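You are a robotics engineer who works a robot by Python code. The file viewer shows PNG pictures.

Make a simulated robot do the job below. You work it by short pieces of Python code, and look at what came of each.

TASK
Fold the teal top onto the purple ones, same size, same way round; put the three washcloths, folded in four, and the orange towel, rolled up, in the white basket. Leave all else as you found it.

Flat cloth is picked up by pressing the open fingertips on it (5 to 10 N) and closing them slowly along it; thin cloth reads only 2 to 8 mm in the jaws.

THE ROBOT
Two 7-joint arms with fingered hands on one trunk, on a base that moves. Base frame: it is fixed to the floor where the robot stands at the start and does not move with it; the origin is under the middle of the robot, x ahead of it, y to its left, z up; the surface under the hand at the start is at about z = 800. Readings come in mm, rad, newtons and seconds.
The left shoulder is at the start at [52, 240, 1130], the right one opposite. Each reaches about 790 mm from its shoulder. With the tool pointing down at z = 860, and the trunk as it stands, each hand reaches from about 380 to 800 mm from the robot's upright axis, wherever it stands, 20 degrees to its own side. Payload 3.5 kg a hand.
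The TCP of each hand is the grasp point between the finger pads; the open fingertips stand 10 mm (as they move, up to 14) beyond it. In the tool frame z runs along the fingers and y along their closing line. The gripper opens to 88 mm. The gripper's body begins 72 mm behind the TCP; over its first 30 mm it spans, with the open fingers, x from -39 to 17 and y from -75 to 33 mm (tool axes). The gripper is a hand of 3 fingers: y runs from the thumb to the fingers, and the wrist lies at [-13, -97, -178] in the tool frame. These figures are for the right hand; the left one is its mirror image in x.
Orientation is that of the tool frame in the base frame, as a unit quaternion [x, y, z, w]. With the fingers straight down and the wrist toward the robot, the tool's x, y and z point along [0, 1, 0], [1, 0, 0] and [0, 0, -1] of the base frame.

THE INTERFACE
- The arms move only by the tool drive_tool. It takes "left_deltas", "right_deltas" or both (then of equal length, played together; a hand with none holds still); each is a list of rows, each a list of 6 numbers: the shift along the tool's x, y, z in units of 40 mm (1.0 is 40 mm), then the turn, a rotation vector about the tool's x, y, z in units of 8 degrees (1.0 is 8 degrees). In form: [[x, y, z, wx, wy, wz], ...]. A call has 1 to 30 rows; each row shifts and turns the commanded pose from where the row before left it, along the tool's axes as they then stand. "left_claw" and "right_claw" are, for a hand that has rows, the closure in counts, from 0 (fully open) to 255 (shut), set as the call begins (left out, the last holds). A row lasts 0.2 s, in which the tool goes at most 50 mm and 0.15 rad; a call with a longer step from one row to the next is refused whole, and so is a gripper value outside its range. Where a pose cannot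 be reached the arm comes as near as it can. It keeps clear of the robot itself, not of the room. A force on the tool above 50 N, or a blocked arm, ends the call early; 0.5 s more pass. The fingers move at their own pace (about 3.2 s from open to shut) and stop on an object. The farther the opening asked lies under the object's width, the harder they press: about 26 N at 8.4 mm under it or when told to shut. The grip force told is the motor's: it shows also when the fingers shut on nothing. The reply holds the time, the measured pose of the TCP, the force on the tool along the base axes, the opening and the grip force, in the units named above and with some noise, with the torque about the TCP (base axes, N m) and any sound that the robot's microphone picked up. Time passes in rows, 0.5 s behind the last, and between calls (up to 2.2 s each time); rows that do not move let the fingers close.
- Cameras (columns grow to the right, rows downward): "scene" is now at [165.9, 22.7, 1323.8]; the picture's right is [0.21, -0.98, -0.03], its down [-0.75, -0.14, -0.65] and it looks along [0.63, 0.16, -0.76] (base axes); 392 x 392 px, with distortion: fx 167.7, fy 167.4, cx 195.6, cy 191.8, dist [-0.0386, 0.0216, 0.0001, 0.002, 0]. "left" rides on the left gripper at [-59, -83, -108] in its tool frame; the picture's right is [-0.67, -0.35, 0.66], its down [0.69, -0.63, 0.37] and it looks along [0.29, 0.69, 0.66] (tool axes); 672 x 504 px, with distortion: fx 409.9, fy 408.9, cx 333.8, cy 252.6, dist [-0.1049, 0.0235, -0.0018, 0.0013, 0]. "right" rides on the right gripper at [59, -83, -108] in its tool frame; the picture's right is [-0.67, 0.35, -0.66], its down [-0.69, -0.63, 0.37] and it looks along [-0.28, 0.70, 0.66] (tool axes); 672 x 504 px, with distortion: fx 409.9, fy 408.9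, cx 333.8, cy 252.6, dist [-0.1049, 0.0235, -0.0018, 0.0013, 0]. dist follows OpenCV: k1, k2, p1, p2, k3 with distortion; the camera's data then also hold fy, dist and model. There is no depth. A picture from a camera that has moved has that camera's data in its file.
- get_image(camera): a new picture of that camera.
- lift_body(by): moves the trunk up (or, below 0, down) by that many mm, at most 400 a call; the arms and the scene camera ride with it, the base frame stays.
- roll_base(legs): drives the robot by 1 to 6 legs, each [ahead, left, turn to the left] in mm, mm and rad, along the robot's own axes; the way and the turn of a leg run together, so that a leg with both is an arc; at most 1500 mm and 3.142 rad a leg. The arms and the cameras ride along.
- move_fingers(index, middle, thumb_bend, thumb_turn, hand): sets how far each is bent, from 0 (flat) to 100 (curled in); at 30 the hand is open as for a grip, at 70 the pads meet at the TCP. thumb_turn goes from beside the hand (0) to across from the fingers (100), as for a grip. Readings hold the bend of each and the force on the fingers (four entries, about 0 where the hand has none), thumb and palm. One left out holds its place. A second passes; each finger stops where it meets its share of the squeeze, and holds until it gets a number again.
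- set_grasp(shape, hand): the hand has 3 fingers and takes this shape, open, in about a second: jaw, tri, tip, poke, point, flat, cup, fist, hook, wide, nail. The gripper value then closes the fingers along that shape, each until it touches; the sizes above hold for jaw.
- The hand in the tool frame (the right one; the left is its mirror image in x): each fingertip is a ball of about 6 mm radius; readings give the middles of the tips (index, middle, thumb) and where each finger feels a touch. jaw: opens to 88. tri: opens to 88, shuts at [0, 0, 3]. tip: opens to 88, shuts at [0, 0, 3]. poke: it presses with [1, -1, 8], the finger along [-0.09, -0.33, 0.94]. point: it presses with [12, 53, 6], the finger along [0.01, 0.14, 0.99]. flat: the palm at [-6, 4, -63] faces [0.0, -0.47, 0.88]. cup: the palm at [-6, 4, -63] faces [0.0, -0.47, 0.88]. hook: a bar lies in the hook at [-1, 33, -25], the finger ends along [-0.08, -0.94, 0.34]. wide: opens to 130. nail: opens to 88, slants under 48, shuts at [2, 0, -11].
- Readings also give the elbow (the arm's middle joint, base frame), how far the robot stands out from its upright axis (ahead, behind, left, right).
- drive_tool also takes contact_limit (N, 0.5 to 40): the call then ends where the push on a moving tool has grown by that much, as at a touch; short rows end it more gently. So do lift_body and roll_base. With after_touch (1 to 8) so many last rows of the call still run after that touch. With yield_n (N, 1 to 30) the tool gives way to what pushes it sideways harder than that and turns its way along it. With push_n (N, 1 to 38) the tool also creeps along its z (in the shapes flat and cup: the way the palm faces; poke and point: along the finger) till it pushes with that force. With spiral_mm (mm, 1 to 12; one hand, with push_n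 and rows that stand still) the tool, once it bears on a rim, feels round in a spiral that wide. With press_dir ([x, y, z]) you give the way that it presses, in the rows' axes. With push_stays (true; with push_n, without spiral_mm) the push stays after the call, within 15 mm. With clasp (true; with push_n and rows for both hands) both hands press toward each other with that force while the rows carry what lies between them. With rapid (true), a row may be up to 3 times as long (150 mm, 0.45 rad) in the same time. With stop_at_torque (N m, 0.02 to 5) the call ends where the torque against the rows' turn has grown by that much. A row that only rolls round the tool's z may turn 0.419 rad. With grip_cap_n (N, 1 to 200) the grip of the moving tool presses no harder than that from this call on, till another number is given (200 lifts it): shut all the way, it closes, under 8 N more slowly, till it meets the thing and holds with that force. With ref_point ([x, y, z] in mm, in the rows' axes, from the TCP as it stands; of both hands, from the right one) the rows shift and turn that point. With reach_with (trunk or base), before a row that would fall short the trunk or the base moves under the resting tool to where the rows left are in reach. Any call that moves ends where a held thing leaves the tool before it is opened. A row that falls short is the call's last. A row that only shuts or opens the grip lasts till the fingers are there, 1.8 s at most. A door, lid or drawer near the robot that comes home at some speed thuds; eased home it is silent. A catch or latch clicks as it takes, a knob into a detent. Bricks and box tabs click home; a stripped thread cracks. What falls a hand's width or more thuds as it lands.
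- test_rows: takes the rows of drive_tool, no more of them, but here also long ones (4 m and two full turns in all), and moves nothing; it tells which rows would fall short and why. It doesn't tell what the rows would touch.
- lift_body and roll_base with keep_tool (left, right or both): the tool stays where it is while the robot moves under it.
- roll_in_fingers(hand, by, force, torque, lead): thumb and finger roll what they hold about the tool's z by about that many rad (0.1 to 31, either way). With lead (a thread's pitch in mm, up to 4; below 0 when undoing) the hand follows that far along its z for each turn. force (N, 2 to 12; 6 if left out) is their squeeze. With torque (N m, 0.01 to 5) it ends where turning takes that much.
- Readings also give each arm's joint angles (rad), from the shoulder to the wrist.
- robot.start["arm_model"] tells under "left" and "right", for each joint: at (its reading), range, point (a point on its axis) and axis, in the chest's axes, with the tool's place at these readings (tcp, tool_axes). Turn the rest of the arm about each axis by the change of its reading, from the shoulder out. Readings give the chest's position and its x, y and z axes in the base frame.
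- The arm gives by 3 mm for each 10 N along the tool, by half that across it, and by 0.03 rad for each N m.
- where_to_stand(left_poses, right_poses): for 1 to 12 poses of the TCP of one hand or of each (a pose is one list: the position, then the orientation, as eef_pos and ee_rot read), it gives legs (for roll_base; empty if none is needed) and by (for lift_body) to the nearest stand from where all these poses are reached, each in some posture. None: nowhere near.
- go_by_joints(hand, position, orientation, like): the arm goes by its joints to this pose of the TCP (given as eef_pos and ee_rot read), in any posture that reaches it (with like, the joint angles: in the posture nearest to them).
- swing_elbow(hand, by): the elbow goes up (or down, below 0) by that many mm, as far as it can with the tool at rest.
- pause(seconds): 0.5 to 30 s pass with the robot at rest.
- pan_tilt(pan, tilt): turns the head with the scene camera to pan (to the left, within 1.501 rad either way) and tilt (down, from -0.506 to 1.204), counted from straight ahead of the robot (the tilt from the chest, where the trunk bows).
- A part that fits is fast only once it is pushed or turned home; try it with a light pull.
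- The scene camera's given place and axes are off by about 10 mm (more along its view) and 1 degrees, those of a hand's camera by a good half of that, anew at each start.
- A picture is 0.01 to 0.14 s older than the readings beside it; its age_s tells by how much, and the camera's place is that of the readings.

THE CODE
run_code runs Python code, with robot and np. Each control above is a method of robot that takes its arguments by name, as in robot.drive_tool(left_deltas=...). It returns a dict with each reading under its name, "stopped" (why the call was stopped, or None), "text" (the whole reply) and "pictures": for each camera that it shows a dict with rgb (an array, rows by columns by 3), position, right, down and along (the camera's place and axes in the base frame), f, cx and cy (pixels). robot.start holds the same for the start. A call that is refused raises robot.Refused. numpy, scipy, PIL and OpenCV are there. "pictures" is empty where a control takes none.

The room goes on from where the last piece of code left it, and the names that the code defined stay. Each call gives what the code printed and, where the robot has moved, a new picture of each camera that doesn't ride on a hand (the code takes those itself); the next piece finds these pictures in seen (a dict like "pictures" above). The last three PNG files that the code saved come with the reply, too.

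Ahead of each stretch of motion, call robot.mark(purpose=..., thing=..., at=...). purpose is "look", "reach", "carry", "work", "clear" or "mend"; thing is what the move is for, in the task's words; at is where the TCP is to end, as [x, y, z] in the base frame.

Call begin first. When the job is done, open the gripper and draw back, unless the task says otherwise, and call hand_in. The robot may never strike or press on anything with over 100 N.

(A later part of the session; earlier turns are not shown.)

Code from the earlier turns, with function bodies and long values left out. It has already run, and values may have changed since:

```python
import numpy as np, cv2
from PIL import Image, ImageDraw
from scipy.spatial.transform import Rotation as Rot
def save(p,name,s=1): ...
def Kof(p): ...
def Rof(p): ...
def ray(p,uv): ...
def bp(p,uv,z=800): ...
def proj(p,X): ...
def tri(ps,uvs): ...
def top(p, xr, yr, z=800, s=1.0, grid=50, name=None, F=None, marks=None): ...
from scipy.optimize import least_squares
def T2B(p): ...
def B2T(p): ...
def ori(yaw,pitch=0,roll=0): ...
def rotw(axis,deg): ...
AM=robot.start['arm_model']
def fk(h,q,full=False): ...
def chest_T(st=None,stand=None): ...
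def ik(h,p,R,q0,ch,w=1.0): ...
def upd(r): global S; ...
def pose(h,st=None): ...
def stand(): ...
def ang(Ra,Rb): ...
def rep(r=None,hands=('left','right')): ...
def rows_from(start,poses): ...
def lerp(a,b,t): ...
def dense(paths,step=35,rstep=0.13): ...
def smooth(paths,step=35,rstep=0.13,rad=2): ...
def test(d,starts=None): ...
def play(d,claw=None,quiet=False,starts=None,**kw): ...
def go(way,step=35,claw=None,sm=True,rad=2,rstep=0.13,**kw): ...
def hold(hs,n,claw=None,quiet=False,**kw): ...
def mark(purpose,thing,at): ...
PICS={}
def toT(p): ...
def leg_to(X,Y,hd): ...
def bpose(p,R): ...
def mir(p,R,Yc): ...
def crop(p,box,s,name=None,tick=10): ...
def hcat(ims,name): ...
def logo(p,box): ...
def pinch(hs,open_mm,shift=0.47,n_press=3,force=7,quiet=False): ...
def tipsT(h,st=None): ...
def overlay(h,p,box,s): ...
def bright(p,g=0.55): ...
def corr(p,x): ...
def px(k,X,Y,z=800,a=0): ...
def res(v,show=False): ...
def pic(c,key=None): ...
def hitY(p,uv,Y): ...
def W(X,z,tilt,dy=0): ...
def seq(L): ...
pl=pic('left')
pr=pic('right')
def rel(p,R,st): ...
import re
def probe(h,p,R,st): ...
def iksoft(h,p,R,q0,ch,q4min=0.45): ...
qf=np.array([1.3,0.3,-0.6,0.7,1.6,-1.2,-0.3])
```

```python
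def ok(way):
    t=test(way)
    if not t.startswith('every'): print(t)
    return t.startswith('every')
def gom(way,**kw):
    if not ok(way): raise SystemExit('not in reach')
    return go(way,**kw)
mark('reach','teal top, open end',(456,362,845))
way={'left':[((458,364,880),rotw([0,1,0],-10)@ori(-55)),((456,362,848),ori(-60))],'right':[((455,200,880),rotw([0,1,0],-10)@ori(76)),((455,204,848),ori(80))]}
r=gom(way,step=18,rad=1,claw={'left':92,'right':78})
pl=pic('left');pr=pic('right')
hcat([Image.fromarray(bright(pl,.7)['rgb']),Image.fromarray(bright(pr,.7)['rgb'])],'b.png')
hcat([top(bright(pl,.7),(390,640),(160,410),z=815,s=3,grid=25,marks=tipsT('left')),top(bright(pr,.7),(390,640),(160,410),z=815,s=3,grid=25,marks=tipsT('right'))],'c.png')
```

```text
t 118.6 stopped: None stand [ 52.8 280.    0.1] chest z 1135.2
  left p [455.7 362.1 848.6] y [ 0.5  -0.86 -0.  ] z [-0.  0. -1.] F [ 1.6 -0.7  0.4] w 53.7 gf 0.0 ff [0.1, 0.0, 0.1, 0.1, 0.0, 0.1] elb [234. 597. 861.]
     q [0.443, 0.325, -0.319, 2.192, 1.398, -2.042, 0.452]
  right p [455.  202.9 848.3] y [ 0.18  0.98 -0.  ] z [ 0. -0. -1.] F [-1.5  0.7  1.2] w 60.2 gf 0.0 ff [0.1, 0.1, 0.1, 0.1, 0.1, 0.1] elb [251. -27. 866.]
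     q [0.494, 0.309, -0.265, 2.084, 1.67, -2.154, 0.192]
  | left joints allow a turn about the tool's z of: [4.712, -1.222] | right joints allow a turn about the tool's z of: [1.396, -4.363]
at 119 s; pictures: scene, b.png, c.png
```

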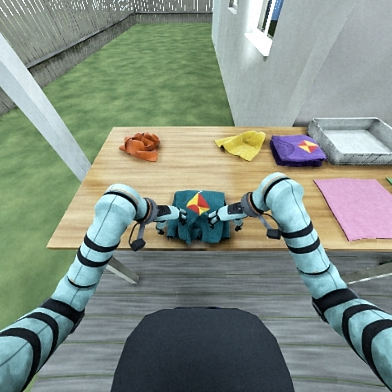

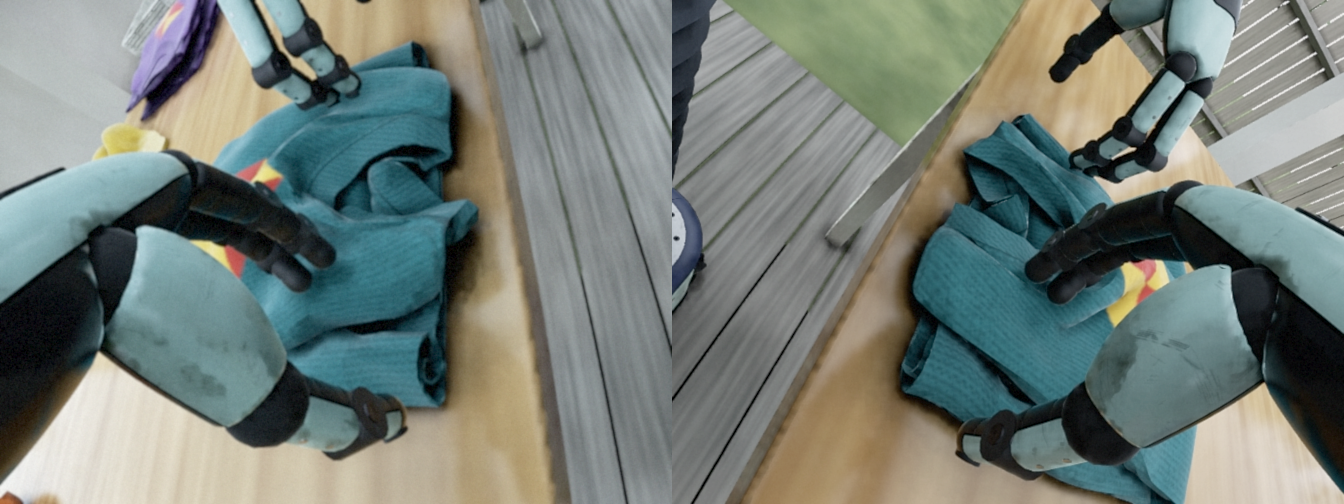

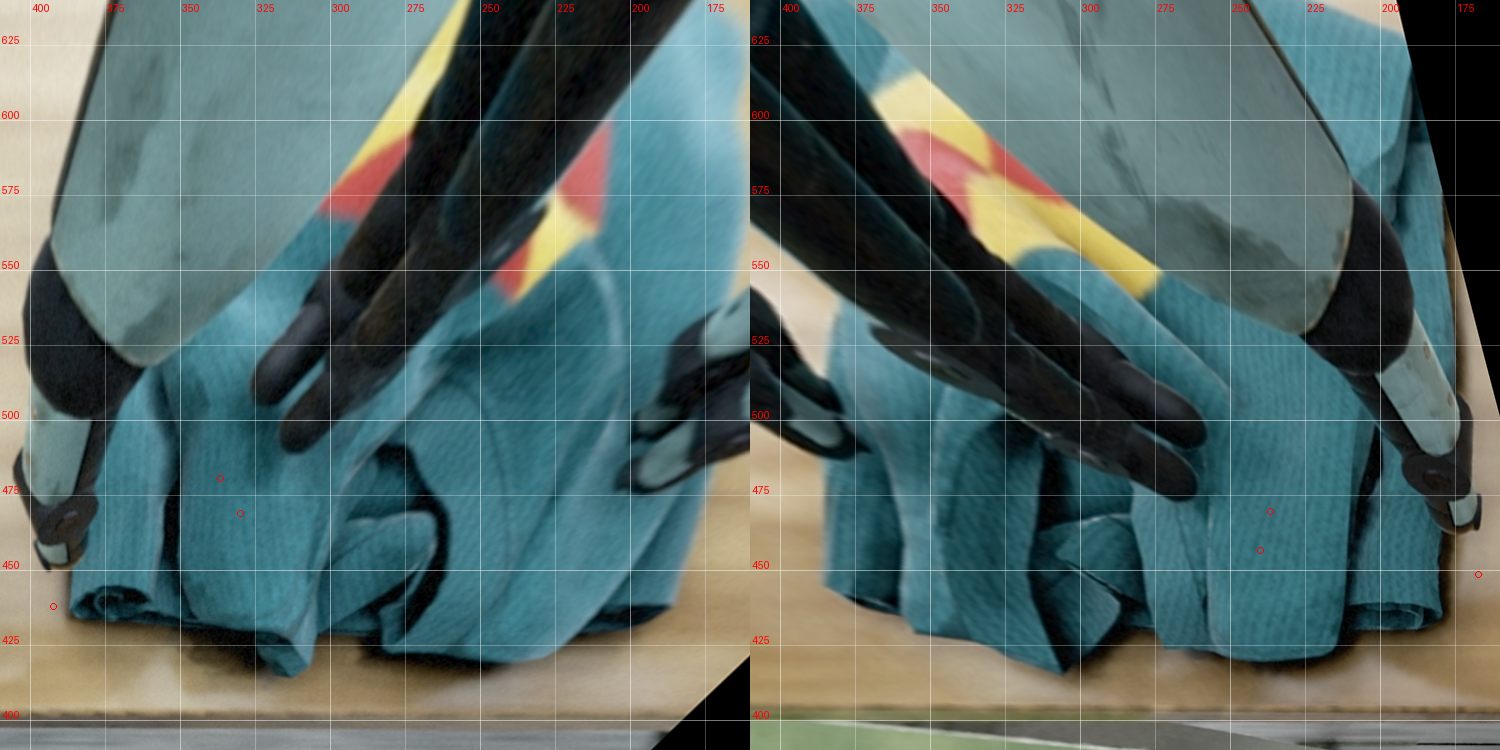

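```python
mark('work','teal top, open end',(463,368,815))
r=go({'left':[((461,364,819),ori(-60))],'right':[((457,204,819),ori(80))]},step=10,rad=1,quiet=True)
n=10
d={'left':[lerp(((461,364,819),ori(-60)),((464,369,814),ori(-60)),min(1,(i+1)/n)) for i in range(n+3)],
   'right':[lerp(((457,204,819),ori(80)),((455,192,814),ori(80)),min(1,(i+1)/n)) for i in range(n+3)]}
r=play(d,claw=255);print(r['left_fingertips'],r['right_fingertips'])
pl=pic('left');pr=pic('right')
hcat([Image.fromarray(bright(pl,.7)['rgb']),Image.fromarray(bright(pr,.7)['rgb'])],'b.png')
top(bright(pic('scene'),.75),(380,750),(130,430),z=825,s=2.5,name='c.png',grid=25)
```

```text
t 123.2 stopped: None stand [ 52.8 280.    0.1] chest z 1135.3
  left p [464.1 369.6 814.2] y [ 0.5  -0.87  0.  ] z [ 0.  0. -1.] F [ 0.2 -1.   2. ] w 0.0 gf 26.2 ff [0.1, 0.0, 0.0, 0.1, 0.0, 0.0] elb [214. 592. 852.]
     q [0.377, 0.293, -0.297, 2.107, 1.304, -1.925, 0.26]
  right p [454.3 192.7 816.2] y [0.17 0.99 0.  ] z [ 0.  0. -1.] F [-0.3  3.8  7. ] w 4.9 gf 26.3 ff [0.0, 0.1, 0.0, 0.0, 0.0, 0.0] elb [226. -20. 854.]
     q [0.414, 0.264, -0.227, 2.032, 1.602, -2.121, 0.031]
  | left joints allow a turn about the tool's z of: [4.538, -1.222] | right joints allow a turn about the tool's z of: [1.396, -4.189]
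[[-5.5, 3.6, 3.0], [9.1, -6.9, 0.9], [0.2, -6.4, 2.9]] [[4.9, 10.6, 3.8], [-8.5, 18.0, 2.8], [0.1, -5.5, 3.6]]
at 125 s; pictures: scene, b.png, c.png
```

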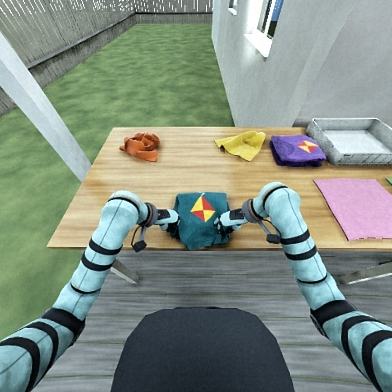

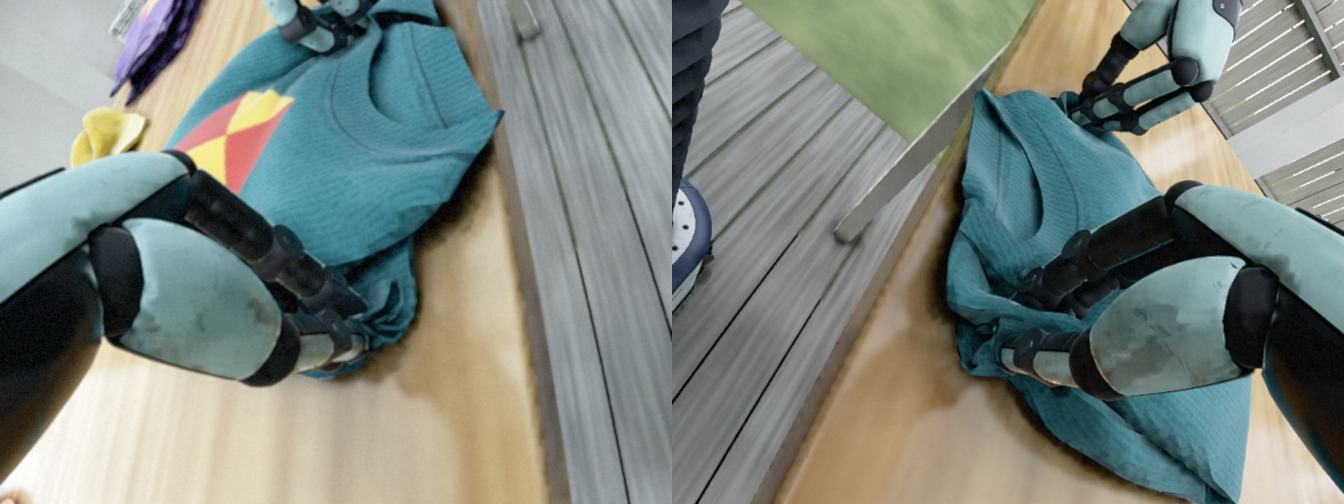

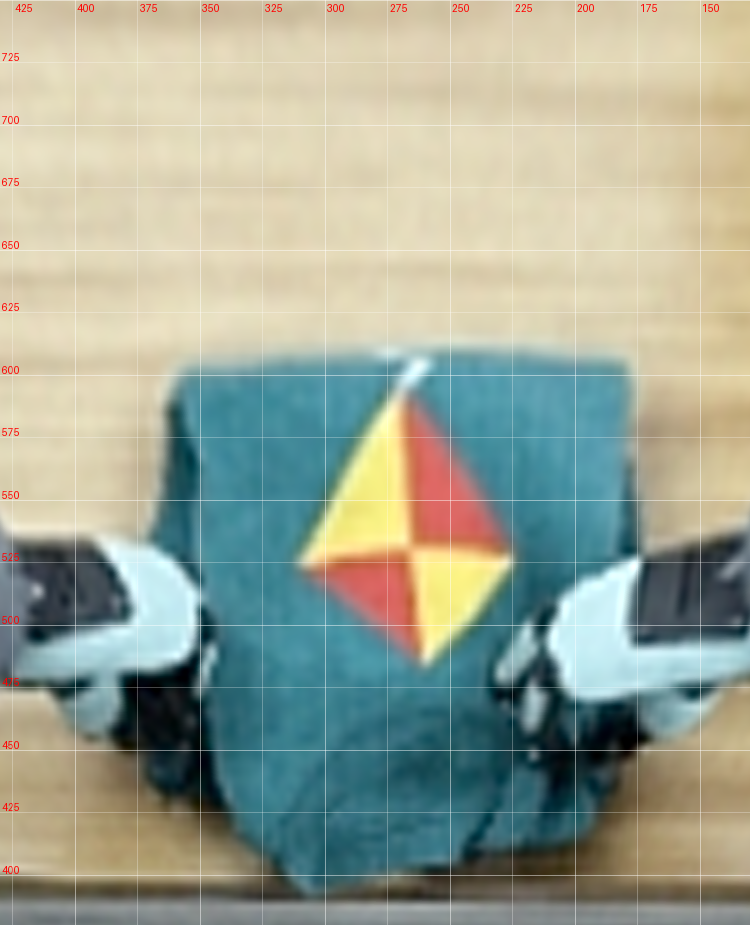

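```python
crop(bright(pl,.6),(220,150,500,400),4,'a.png',tick=20);crop(bright(pr,.6),(280,30,520,200),5,'b.png',tick=20);crop(bright(pr,.6),(250,220,520,460),4,'c.png',tick=20)
```

```text
at 125 s; pictures: a.png, b.png, c.png
```

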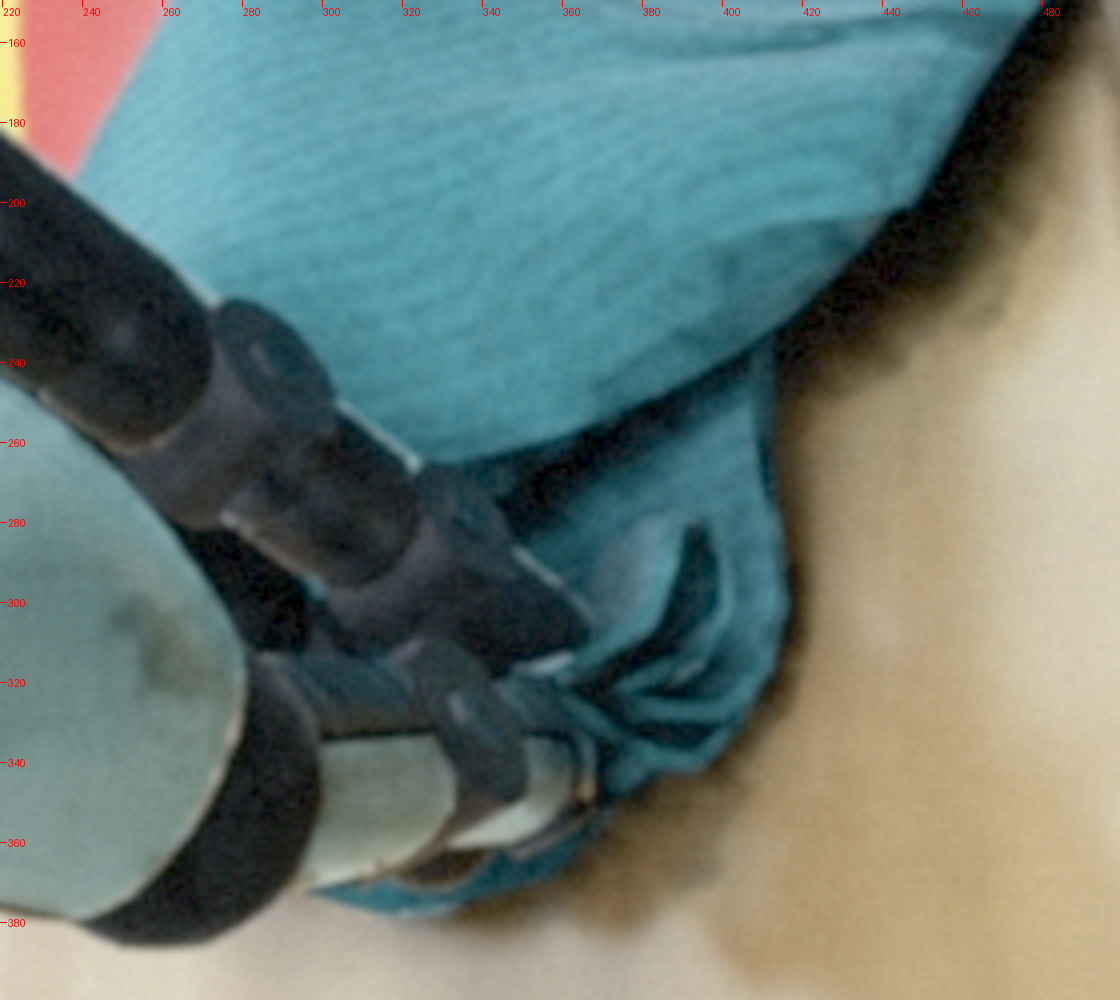

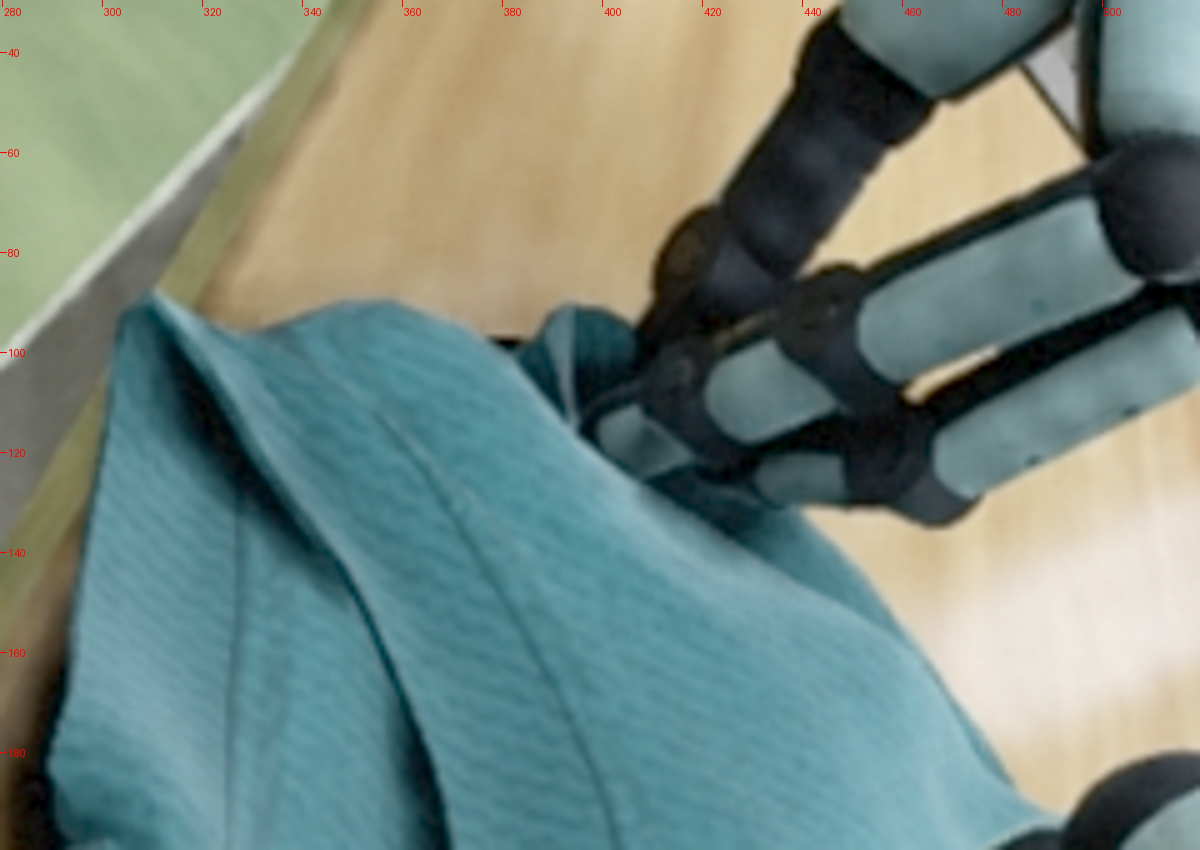

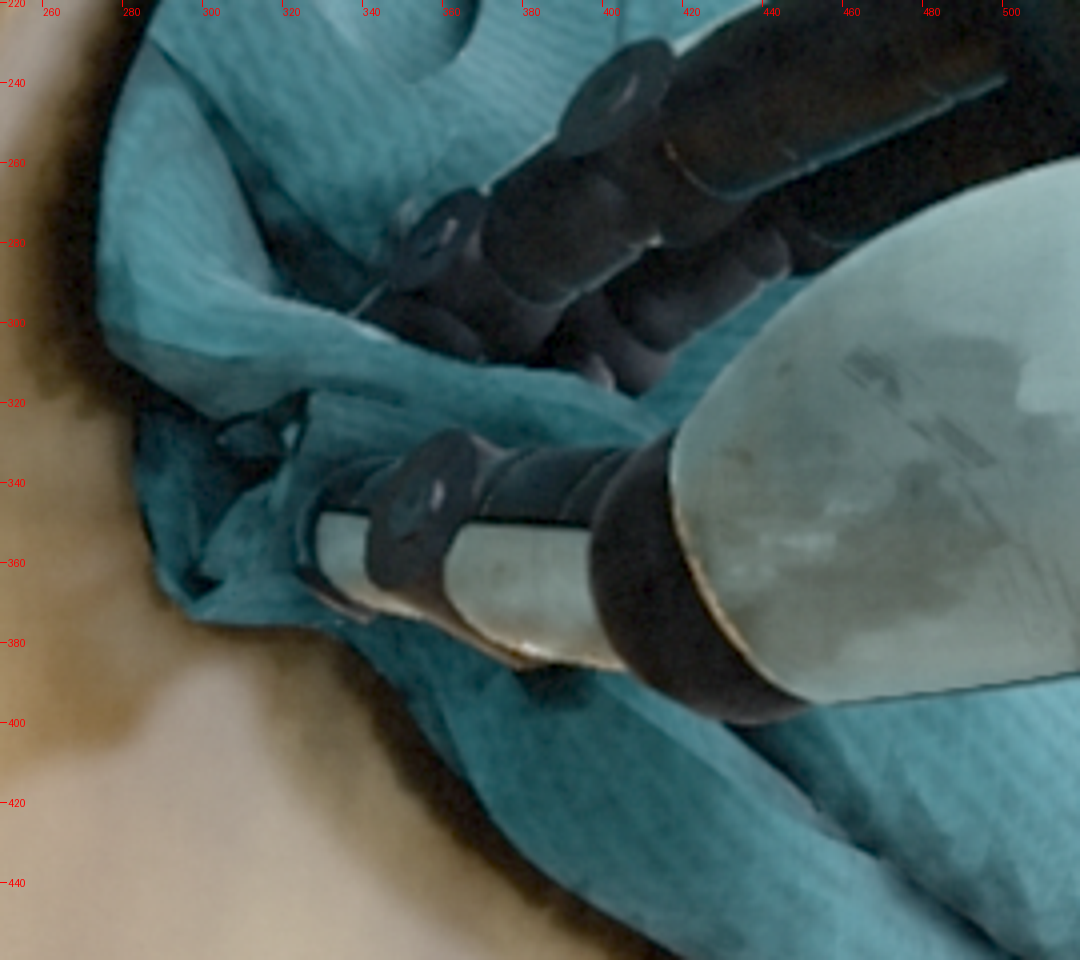

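```python
mark('mend','teal top, open end',(450,353,818))
p0,R_=pose('left');y=R_[:,1]
d={'left':[(p0-y*3*(i+1),R_) for i in range(4)]}
play(d,claw=80,quiet=True)
r=gom({'left':[(p0-y*14+[0,0,28],ori(-62)),((450,354,846),ori(-68))]},step=12,rad=1)
pl=pic('left');pr=pic('right')
hcat([Image.fromarray(bright(pl,.7)['rgb']),Image.fromarray(bright(pr,.7)['rgb'])],'b.png')
hcat([top(bright(pl,.7),(380,630),(160,410),z=815,s=3,grid=25,marks=tipsT('left')),top(bright(pic('scene'),.7),(380,630),(160,410),z=815,s=3,grid=25,marks=tipsT('left'))],'c.png')
```

```text
t 128.3 stopped: None stand [ 52.8 280.1   0.1] chest z 1135.3
  left p [450.3 354.1 845.5] y [ 0.38 -0.93 -0.01] z [ 0.    0.01 -1.  ] F [ 1.   0.3 -1.1] w 61.0 gf 0.0 ff [0.1, 0.1, 0.1, 0.0, 0.0, 0.0] elb [240. 599. 864.]
     q [0.466, 0.335, -0.342, 2.157, 1.47, -2.035, 0.351]
  | left joints allow a turn about the tool's z of: [4.538, -1.396]
at 130 s; pictures: scene, b.png, c.png
```

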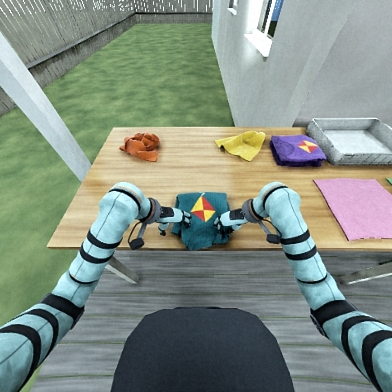

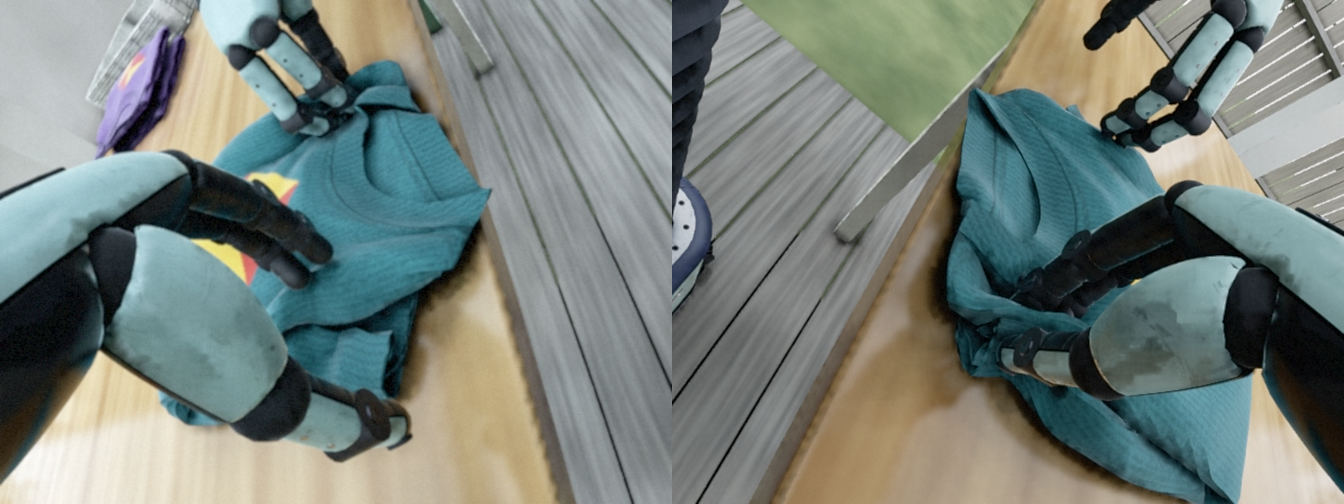

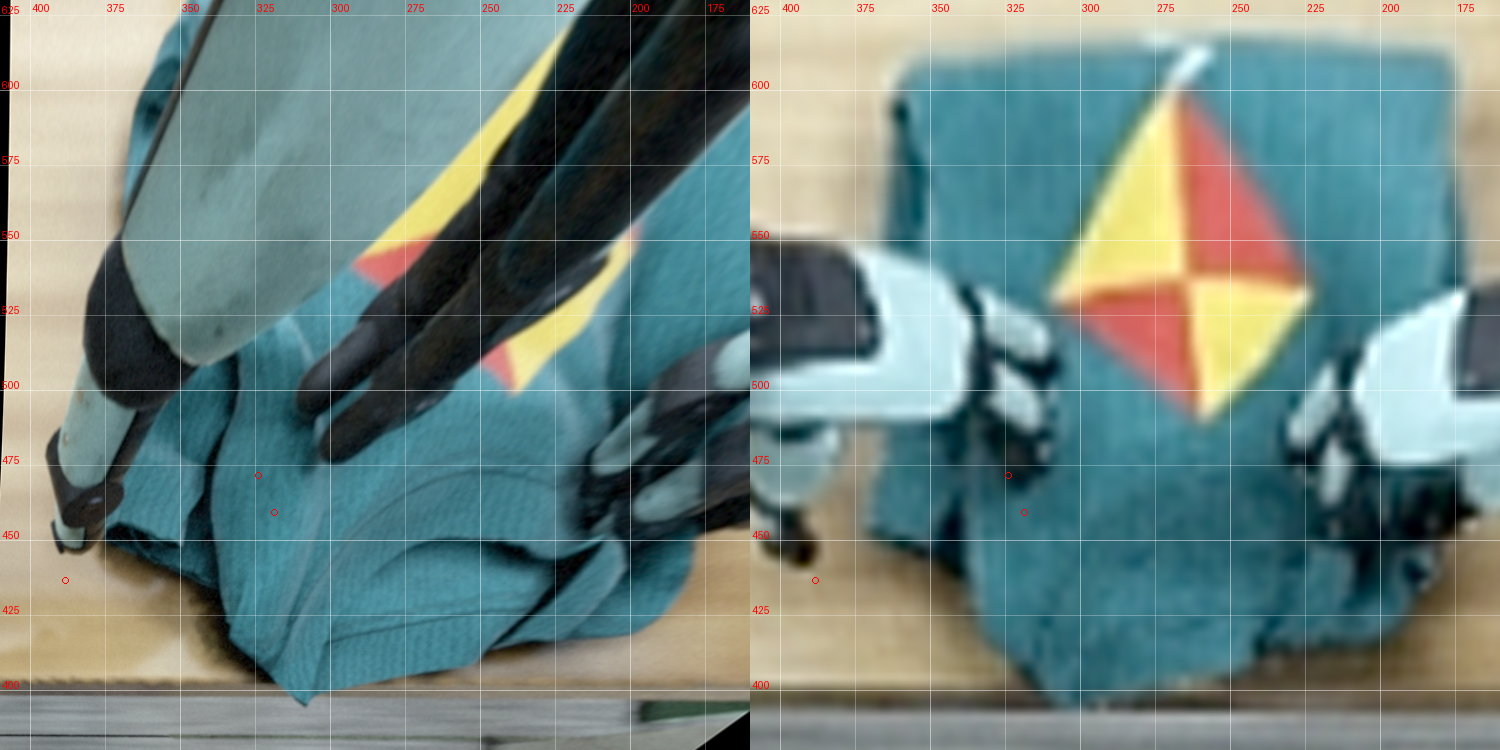

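```python
R80=ori(-80)
r=gom({'left':[((442,350,836),R80),((443,350,821),R80),((468,350,819),R80)]},step=[12,10,9],rad=1,quiet=True)
hold(['left'],3,push_n=5)
p0,R_=pose('left')
rows=[[0,0.9/40,0,0,0,0]]*10+[[0]*6]*4
r=upd(robot.drive_tool(left_deltas=rows,left_claw=255,push_n=5));rep(r);print(r['left_fingertips'])
pl=pic('left');pr=pic('right')
hcat([Image.fromarray(bright(pl,.7)['rgb']),Image.fromarray(bright(pr,.7)['rgb'])],'b.png')
crop(bright(pl,.6),(220,150,500,400),4,'a.png',tick=20)
top(bright(pic('scene'),.75),(380,750),(130,430),z=825,s=2.5,name='c.png',grid=25)
```

```text
t 135.9 stopped: None stand [ 52.8 280.1   0.1] chest z 1135.3
  left p [467.1 349.7 816.7] y [ 0.17 -0.99  0.01] z [-0.   -0.01 -1.  ] F [ 1.1 -0.3  2.4] w 61.3 gf 0.1 ff [0.0, 0.0, 0.0, 0.0, 0.1, 0.0] elb [249. 591. 866.]
     q [0.496, 0.312, -0.325, 1.965, 1.56, -1.983, 0.03]
  | left joints allow a turn about the tool's z of: [4.189, -1.396]
t 141.9 stopped: None stand [ 52.8 280.1   0.1] chest z 1135.3
  left p [469.2 340.8 816.6] y [ 0.17 -0.99  0.01] z [-0.   -0.01 -1.  ] F [0.4 1.5 4.9] w 0.0 gf 25.8 ff [0.1, 0.0, 0.0, 0.1, 0.1, 0.0] elb [253. 586. 866.]
     q [0.51, 0.298, -0.342, 1.95, 1.539, -1.969, 0.035]
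  right p [454.5 193.1 816. ] y [0.17 0.99 0.  ] z [-0.  0. -1.] F [-1.2  3.1  6.2] w 3.5 gf 25.8 ff [0.0, 0.1, 0.0, 0.0, 0.0, 0.0] elb [227. -19. 854.]
     q [0.417, 0.264, -0.227, 2.028, 1.602, -2.121, 0.035]
  | left joints allow a turn about the tool's z of: [4.189, -1.396]
[[-6.6, 12.4, 3.5], [9.9, 14.1, 1.7], [-0.1, 0.1, 3.5]]
at 142 s; pictures: scene, b.png, a.png, c.png
```

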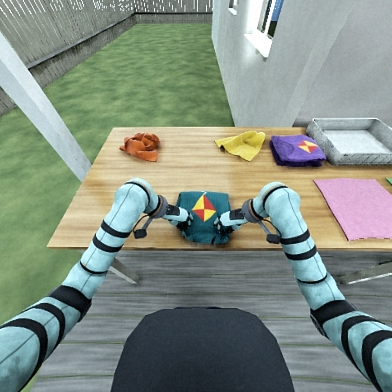

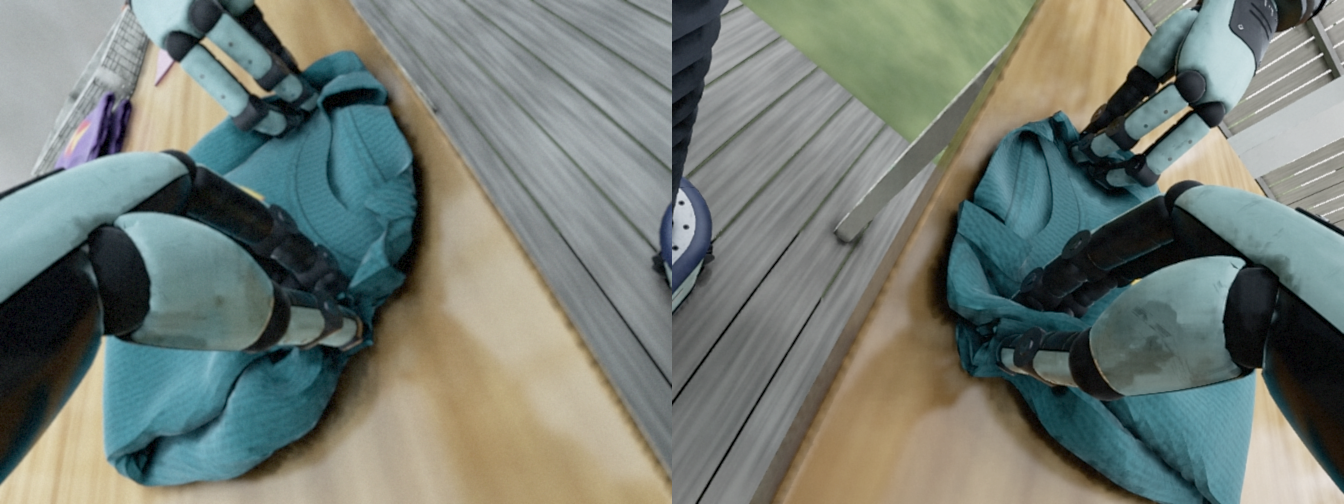

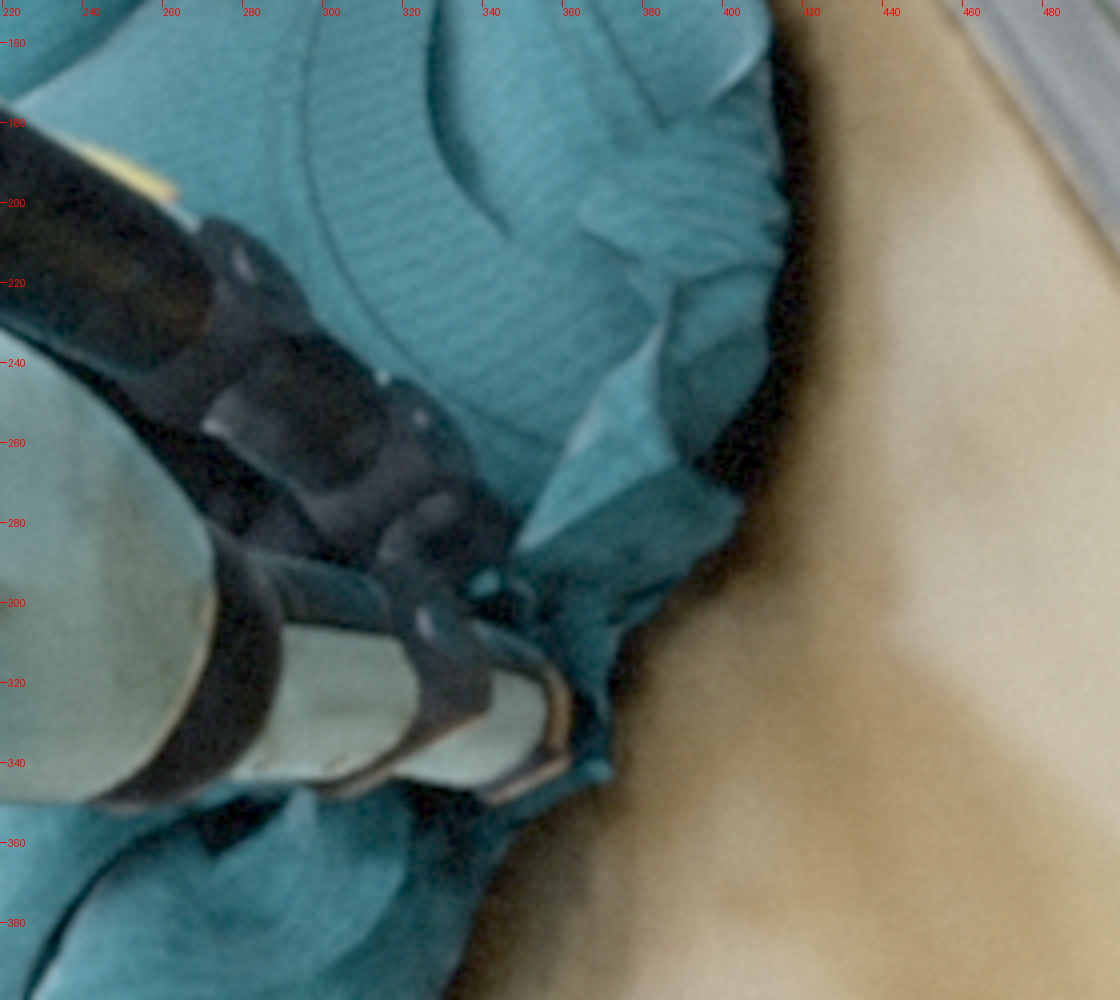

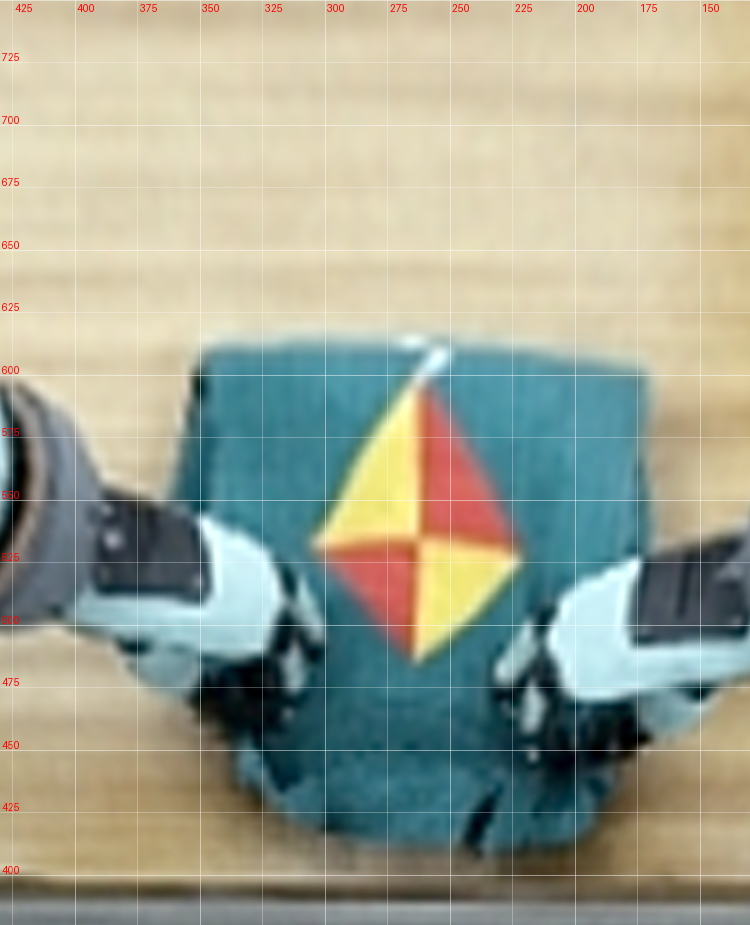

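```python
aL,RL2=pose('left');aR,RR2=pose('right');C0=(aL+aR)/2;print(C0)
mark('carry','teal top',aL+[105,0,225])
offs=[(10,0,30),(50,0,110),(95,0,185),(110,0,235)]
way={'left':[(aL+o+[0,-1,0],RL2) for o in offs],'right':[(aR+o+[0,1,0],RR2) for o in offs]}
r=gom(way,step=[15,25,25,25],rad=1)
pl=pic('left');pr=pic('right')
hcat([Image.fromarray(bright(pl,.7)['rgb']),Image.fromarray(bright(pr,.7)['rgb'])],'b.png')
crop(bright(pic('scene'),.7),(130,110,280,260),6,'a.png',tick=20)
```

```text
[461.84430358 266.93906468 816.3       ]
t 145.7 stopped: None stand [ 52.8 280.1   0.1] chest z 1134.9
  left p [ 579.4  339.1 1049.3] y [ 0.18 -0.98  0.01] z [-0.   -0.01 -1.  ] F [ 0.8 -1.9 -0.4] w 0.0 gf 25.9 ff [0.1, 0.0, 0.1, 0.1, 0.1, 0.0] elb [ 410.  586. 1042.]
     q [1.239, 0.492, -0.307, 1.583, 2.087, -2.173, 0.38]
  right p [ 565.2  194.  1048.4] y [ 0.17  0.99 -0.  ] z [-0.01 -0.   -1.  ] F [-0.4  1.1 -0.6] w 3.2 gf 26.1 ff [0.0, 0.0, 0.0, 0.0, 0.0, 0.0] elb [ 401.  -44. 1033.]
     q [1.18, 0.55, -0.253, 1.67, 2.18, -2.253, 0.436]
  | left joints allow a turn about the tool's z of: [0.873, -2.793] | right joints allow a turn about the tool's z of: [2.793, -0.873]
at 147 s; pictures: scene, b.png, a.png
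```

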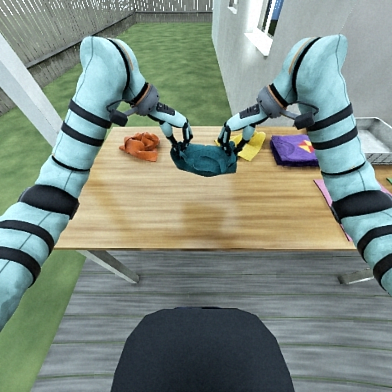

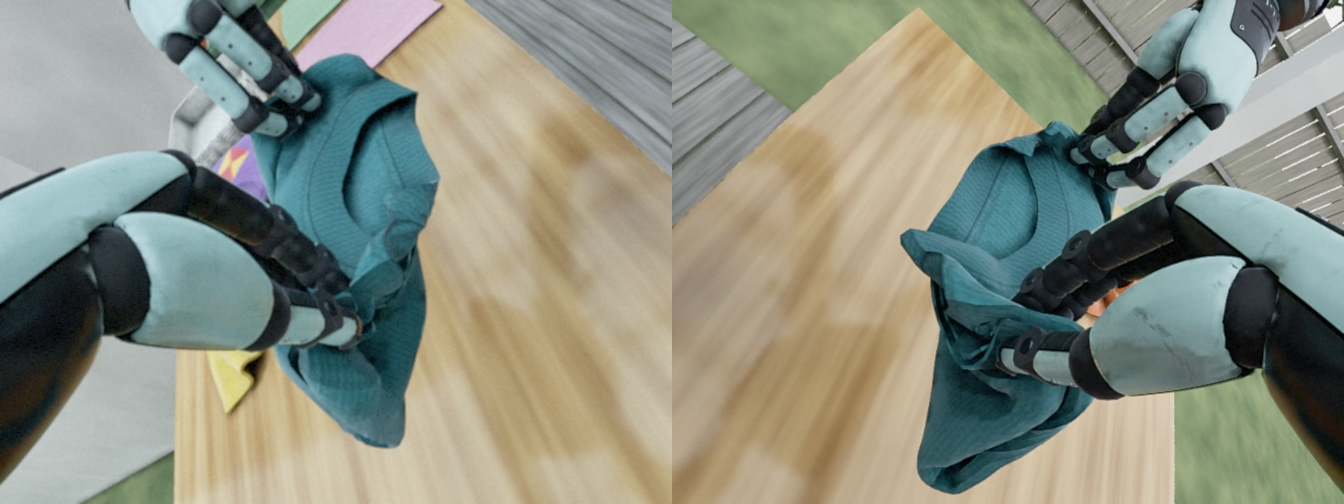

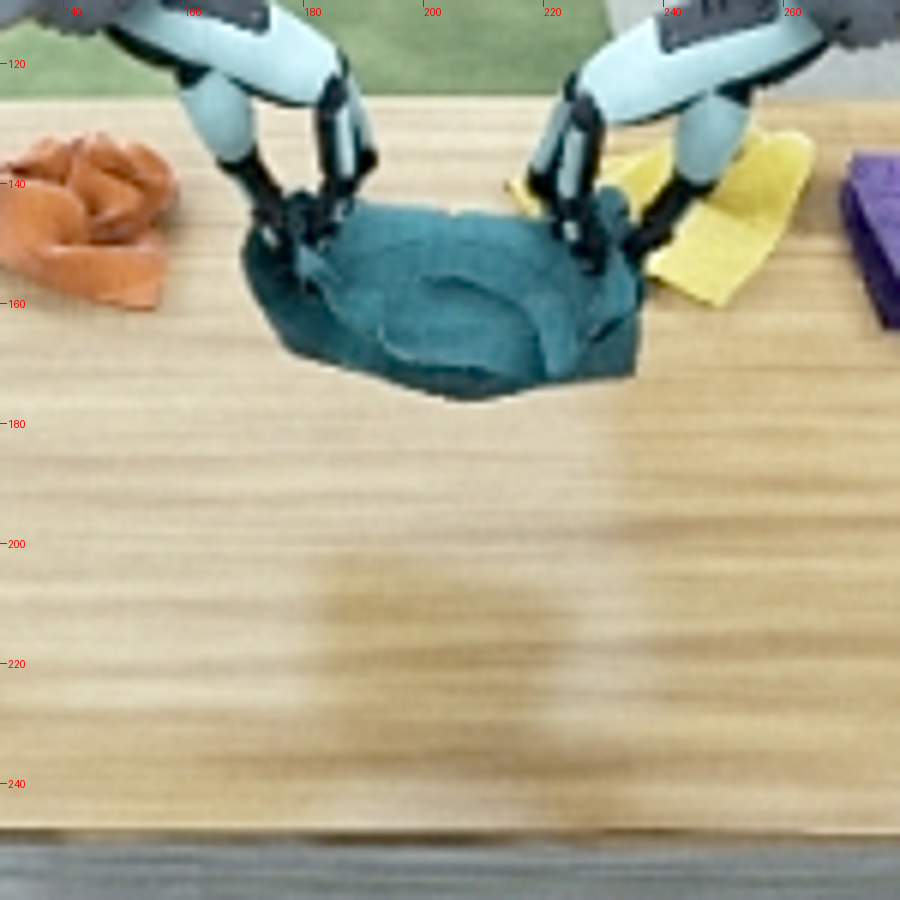

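```python
ps=pic('scene')
print(tri([pl,ps],[(395,445),(178,168)]),tri([pr,ps],[(266,490),(235,172)]))
# basket rim: far-left corner and near-left corner
print(tri([PICS['c0right'],PICS['c2scene']],[(473,123),(316,122)]))
for z in (855,865,875): print(z,bp(PICS['c2scene'],[(316,122),(346,160),(381,121)],z).round(0).tolist())
print(bp(PICS['c2scene'],[(339,170.5),(391,170.5),(310,135)],802).round(0).tolist(),bp(PICS['c2scene'],[(328,133),(372,133)],806).round(0).tolist())
ST=(165,-75,-33)
def PK(c,rot,twL=0,tiltL=0,twR=0,tiltR=0):
    Rz=rotw([0,0,1],rot);c=np.array(c,float);ax=Rz@[1,0,0]
    return {'left':(c+Rz@[7.5,75,0],rotw(ax,tiltL)@rotw([0,0,1],twL)@Rz@RL2),'right':(c+Rz@[-7.5,-70,0],rotw(ax,tiltR)@rotw([0,0,1],twR)@Rz@RR2)}
ch=chest_T(stand=ST)
for nm,w in [('hi',PK((858,-255,1065),-87,55,28,0,5)),('mid',PK((857,-200,980),-87,50,24,0,6)),('lo',PK((855,-127,860),-87,45,22,0,8)),('lo2',PK((855,-127,860),-87,35,24,0,8))]:
    for h in w:
        q,e,dw,_=iksoft(h,*w[h],qf,ch);print(nm,h,w[h][0].round(0),w[h][1][:,2].round(2),round(e,1),dw.round(0),q.round(2))
```

```text
(array([652.16134005, 348.66139986, 910.22558785]), [3.132453486574294, 3.132453486574527]) (array([629.21197818, 158.17941606, 913.97423539]), [4.085480437043709, 4.085480437043705])
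(array([1058.94761324, -323.14764788,  870.7707334 ]), [1.871766434700489, 1.8717664347007157])
855 [[1089.0, -348.0, 855.0], [790.0, -337.0, 855.0], [1091.0, -685.0, 855.0]]
865 [[1071.0, -334.0, 865.0], [779.0, -323.0, 865.0], [1073.0, -664.0, 865.0]]
875 [[1054.0, -320.0, 875.0], [767.0, -310.0, 875.0], [1055.0, -643.0, 875.0]]
[[782.0, -339.0, 802.0], [779.0, -559.0, 802.0], [1051.0, -328.0, 802.0]] [[1064.0, -429.0, 806.0], [1060.0, -661.0, 806.0]]
hi left [ 933. -259. 1065.] [ 0.46  0.02 -0.89] 0.1 [-1. -3.  1.] [ 1.62  0.56 -0.19  0.45  1.42 -1.68 -0.99]
hi right [ 788. -251. 1065.] [ 0.09  0.01 -1.  ] 0.0 [0. 0. 0.] [ 1.92  0.02 -1.06  0.65  1.47 -1.33  1.  ]
mid left [ 932. -204.  980.] [ 0.4   0.02 -0.92] 0.0 [-0. -0.  0.] [ 1.46  0.58 -0.02  0.45  1.42 -1.82 -1.11]
mid right [ 787. -196.  980.] [ 0.11  0.01 -0.99] 0.0 [0. 0. 0.] [ 1.83 -0.11 -1.18  0.66  1.31 -1.19  1.13]
lo left [ 930. -131.  860.] [ 0.37  0.02 -0.93] 0.0 [ 0. -0.  0.] [ 1.24  0.69 -0.31  0.46  1.74 -1.67 -1.36]
lo right [ 785. -123.  860.] [ 0.14  0.01 -0.99] 0.2 [ 3. -5.  2.] [ 1.71 -0.35 -1.57  0.45  1.13 -0.75  1.32]
lo2 left [ 930. -131.  860.] [ 0.4   0.02 -0.92] 0.0 [-0. -2.  1.] [ 1.26  0.68 -0.35  0.45  1.73 -1.71 -1.48]
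lo2 right [ 785. -123.  860.] [ 0.14  0.01 -0.99] 0.2 [ 3. -5.  2.] [ 1.71 -0.35 -1.57  0.45  1.13 -0.75  1.32]
at 147 s; pictures: none, as the robot has not moved
```

```python
mark('carry','teal top',(650,-300,1050))
r=upd(robot.roll_base(legs=[leg_to(160,-88,-30)]));rep(r)
pl=pic('left');pr=pic('right');ps=pic('scene')
hcat([Image.fromarray(bright(pl,.8)['rgb']),Image.fromarray(bright(pr,.8)['rgb'])],'b.png')
save(ps,'a.png',2.5)
```

```text
t 149.2 stopped: None stand [161.8 -87.7 -30.3] chest z 1135.0
  left p [ 644.1 -297.5 1050.2] y [-0.34 -0.94  0.01] z [-0.   -0.01 -1.  ] F [-0.1 -1.3 -0.7] w 0.0 gf 25.9 ff [0.0, 0.0, 0.0, 0.0, 0.0, 0.0] elb [ 623.   -2. 1043.]
     q [1.239, 0.494, -0.309, 1.587, 2.089, -2.173, 0.384]
  right p [ 559.1 -415.9 1049.6] y [ 0.64  0.77 -0.  ] z [-0. -0. -1.] F [ 0.9  1.1 -0.7] w 3.0 gf 25.9 ff [0.0, 0.0, 0.0, 0.1, 0.1, 0.0] elb [ 298. -542. 1033.]
     q [1.18, 0.55, -0.255, 1.672, 2.182, -2.253, 0.436]
at 150 s; pictures: scene, b.png, a.png
```

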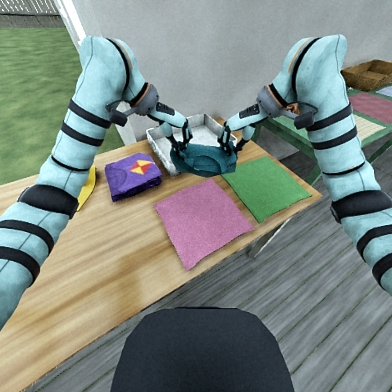

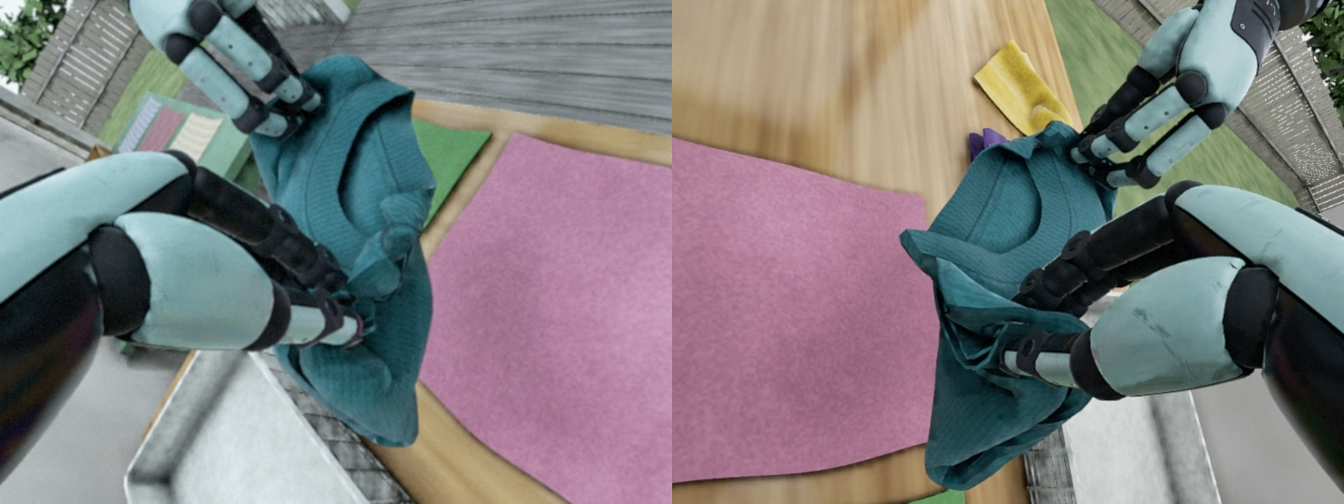

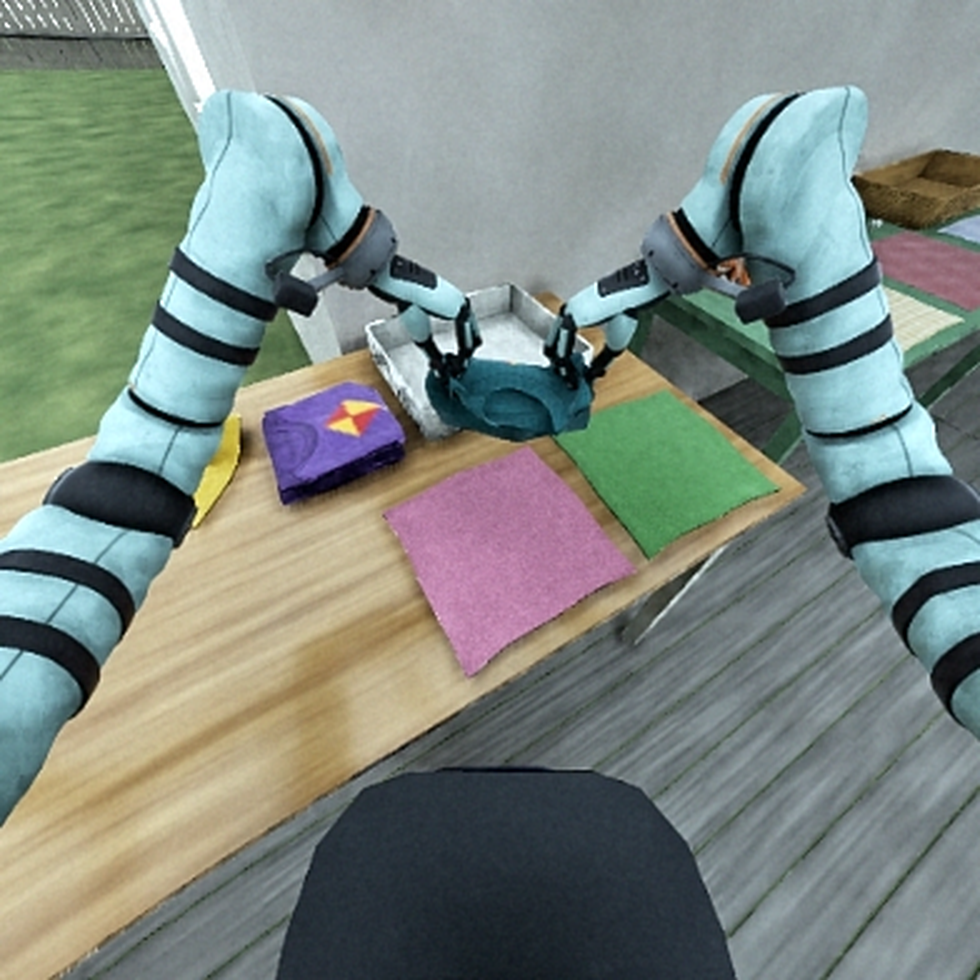

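```python
PICS['st']=ps
hcat([top(ps,(720,1020),(-340,-40),z=846,s=2.2,grid=25),top(ps,(720,1020),(-340,-40),z=805,s=2.2,grid=25)],'a.png')
a_,_=pose('left');b_,_=pose('right');c0=(a_+b_)/2;print(c0)
L=[]
for t in (0.25,0.5,0.75,1.0):
    c=c0*(1-t)+np.array([850,-190,1045])*t
    L.append(PK(c,-30.4*(1-t)-87*t,48*t,24*t,0,10*t))
L2=[PK((856,-192,1000),-87,48,25,0,12),PK((856,-165,950),-87,46,25,0,13),PK((855,-138,900),-87,44,25,0,14),PK((855,-126,864),-87,42,25,0,14)]
print(test(seq(L+L2)))
```

```text
[ 601.61493531 -356.66614938 1049.9       ]
left hand would fall short: row 4, 5, 6 (row 4: the arm is stretched; short by 17.0 mm and 0.035 rad; another posture of the arm reaches the last pose; with reach_with the robot looks for a place from which the rows are in reach)
right hand would fall short: row 7, 8 (row 7: the arm would meet the robot's body; short by 19.0 mm and 0.0 rad; no clear posture reaches the last pose from here; it does with the base 71.0 mm ahead and 71.0 to the left; with reach_with the robot looks for a place from which the rows are in reach)
left fingertips at the last pose, as now bent (base frame): [[930.0, 50.0, 855.0], [943.0, 42.0, 862.0], [939.0, 58.0, 861.0]]
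right fingertips at the last pose, as now bent (base frame): [[804.0, 42.0, 862.0], [809.0, 28.0, 864.0], [791.0, 34.0, 859.0]]
at 153 s; pictures: scene, a.png
```

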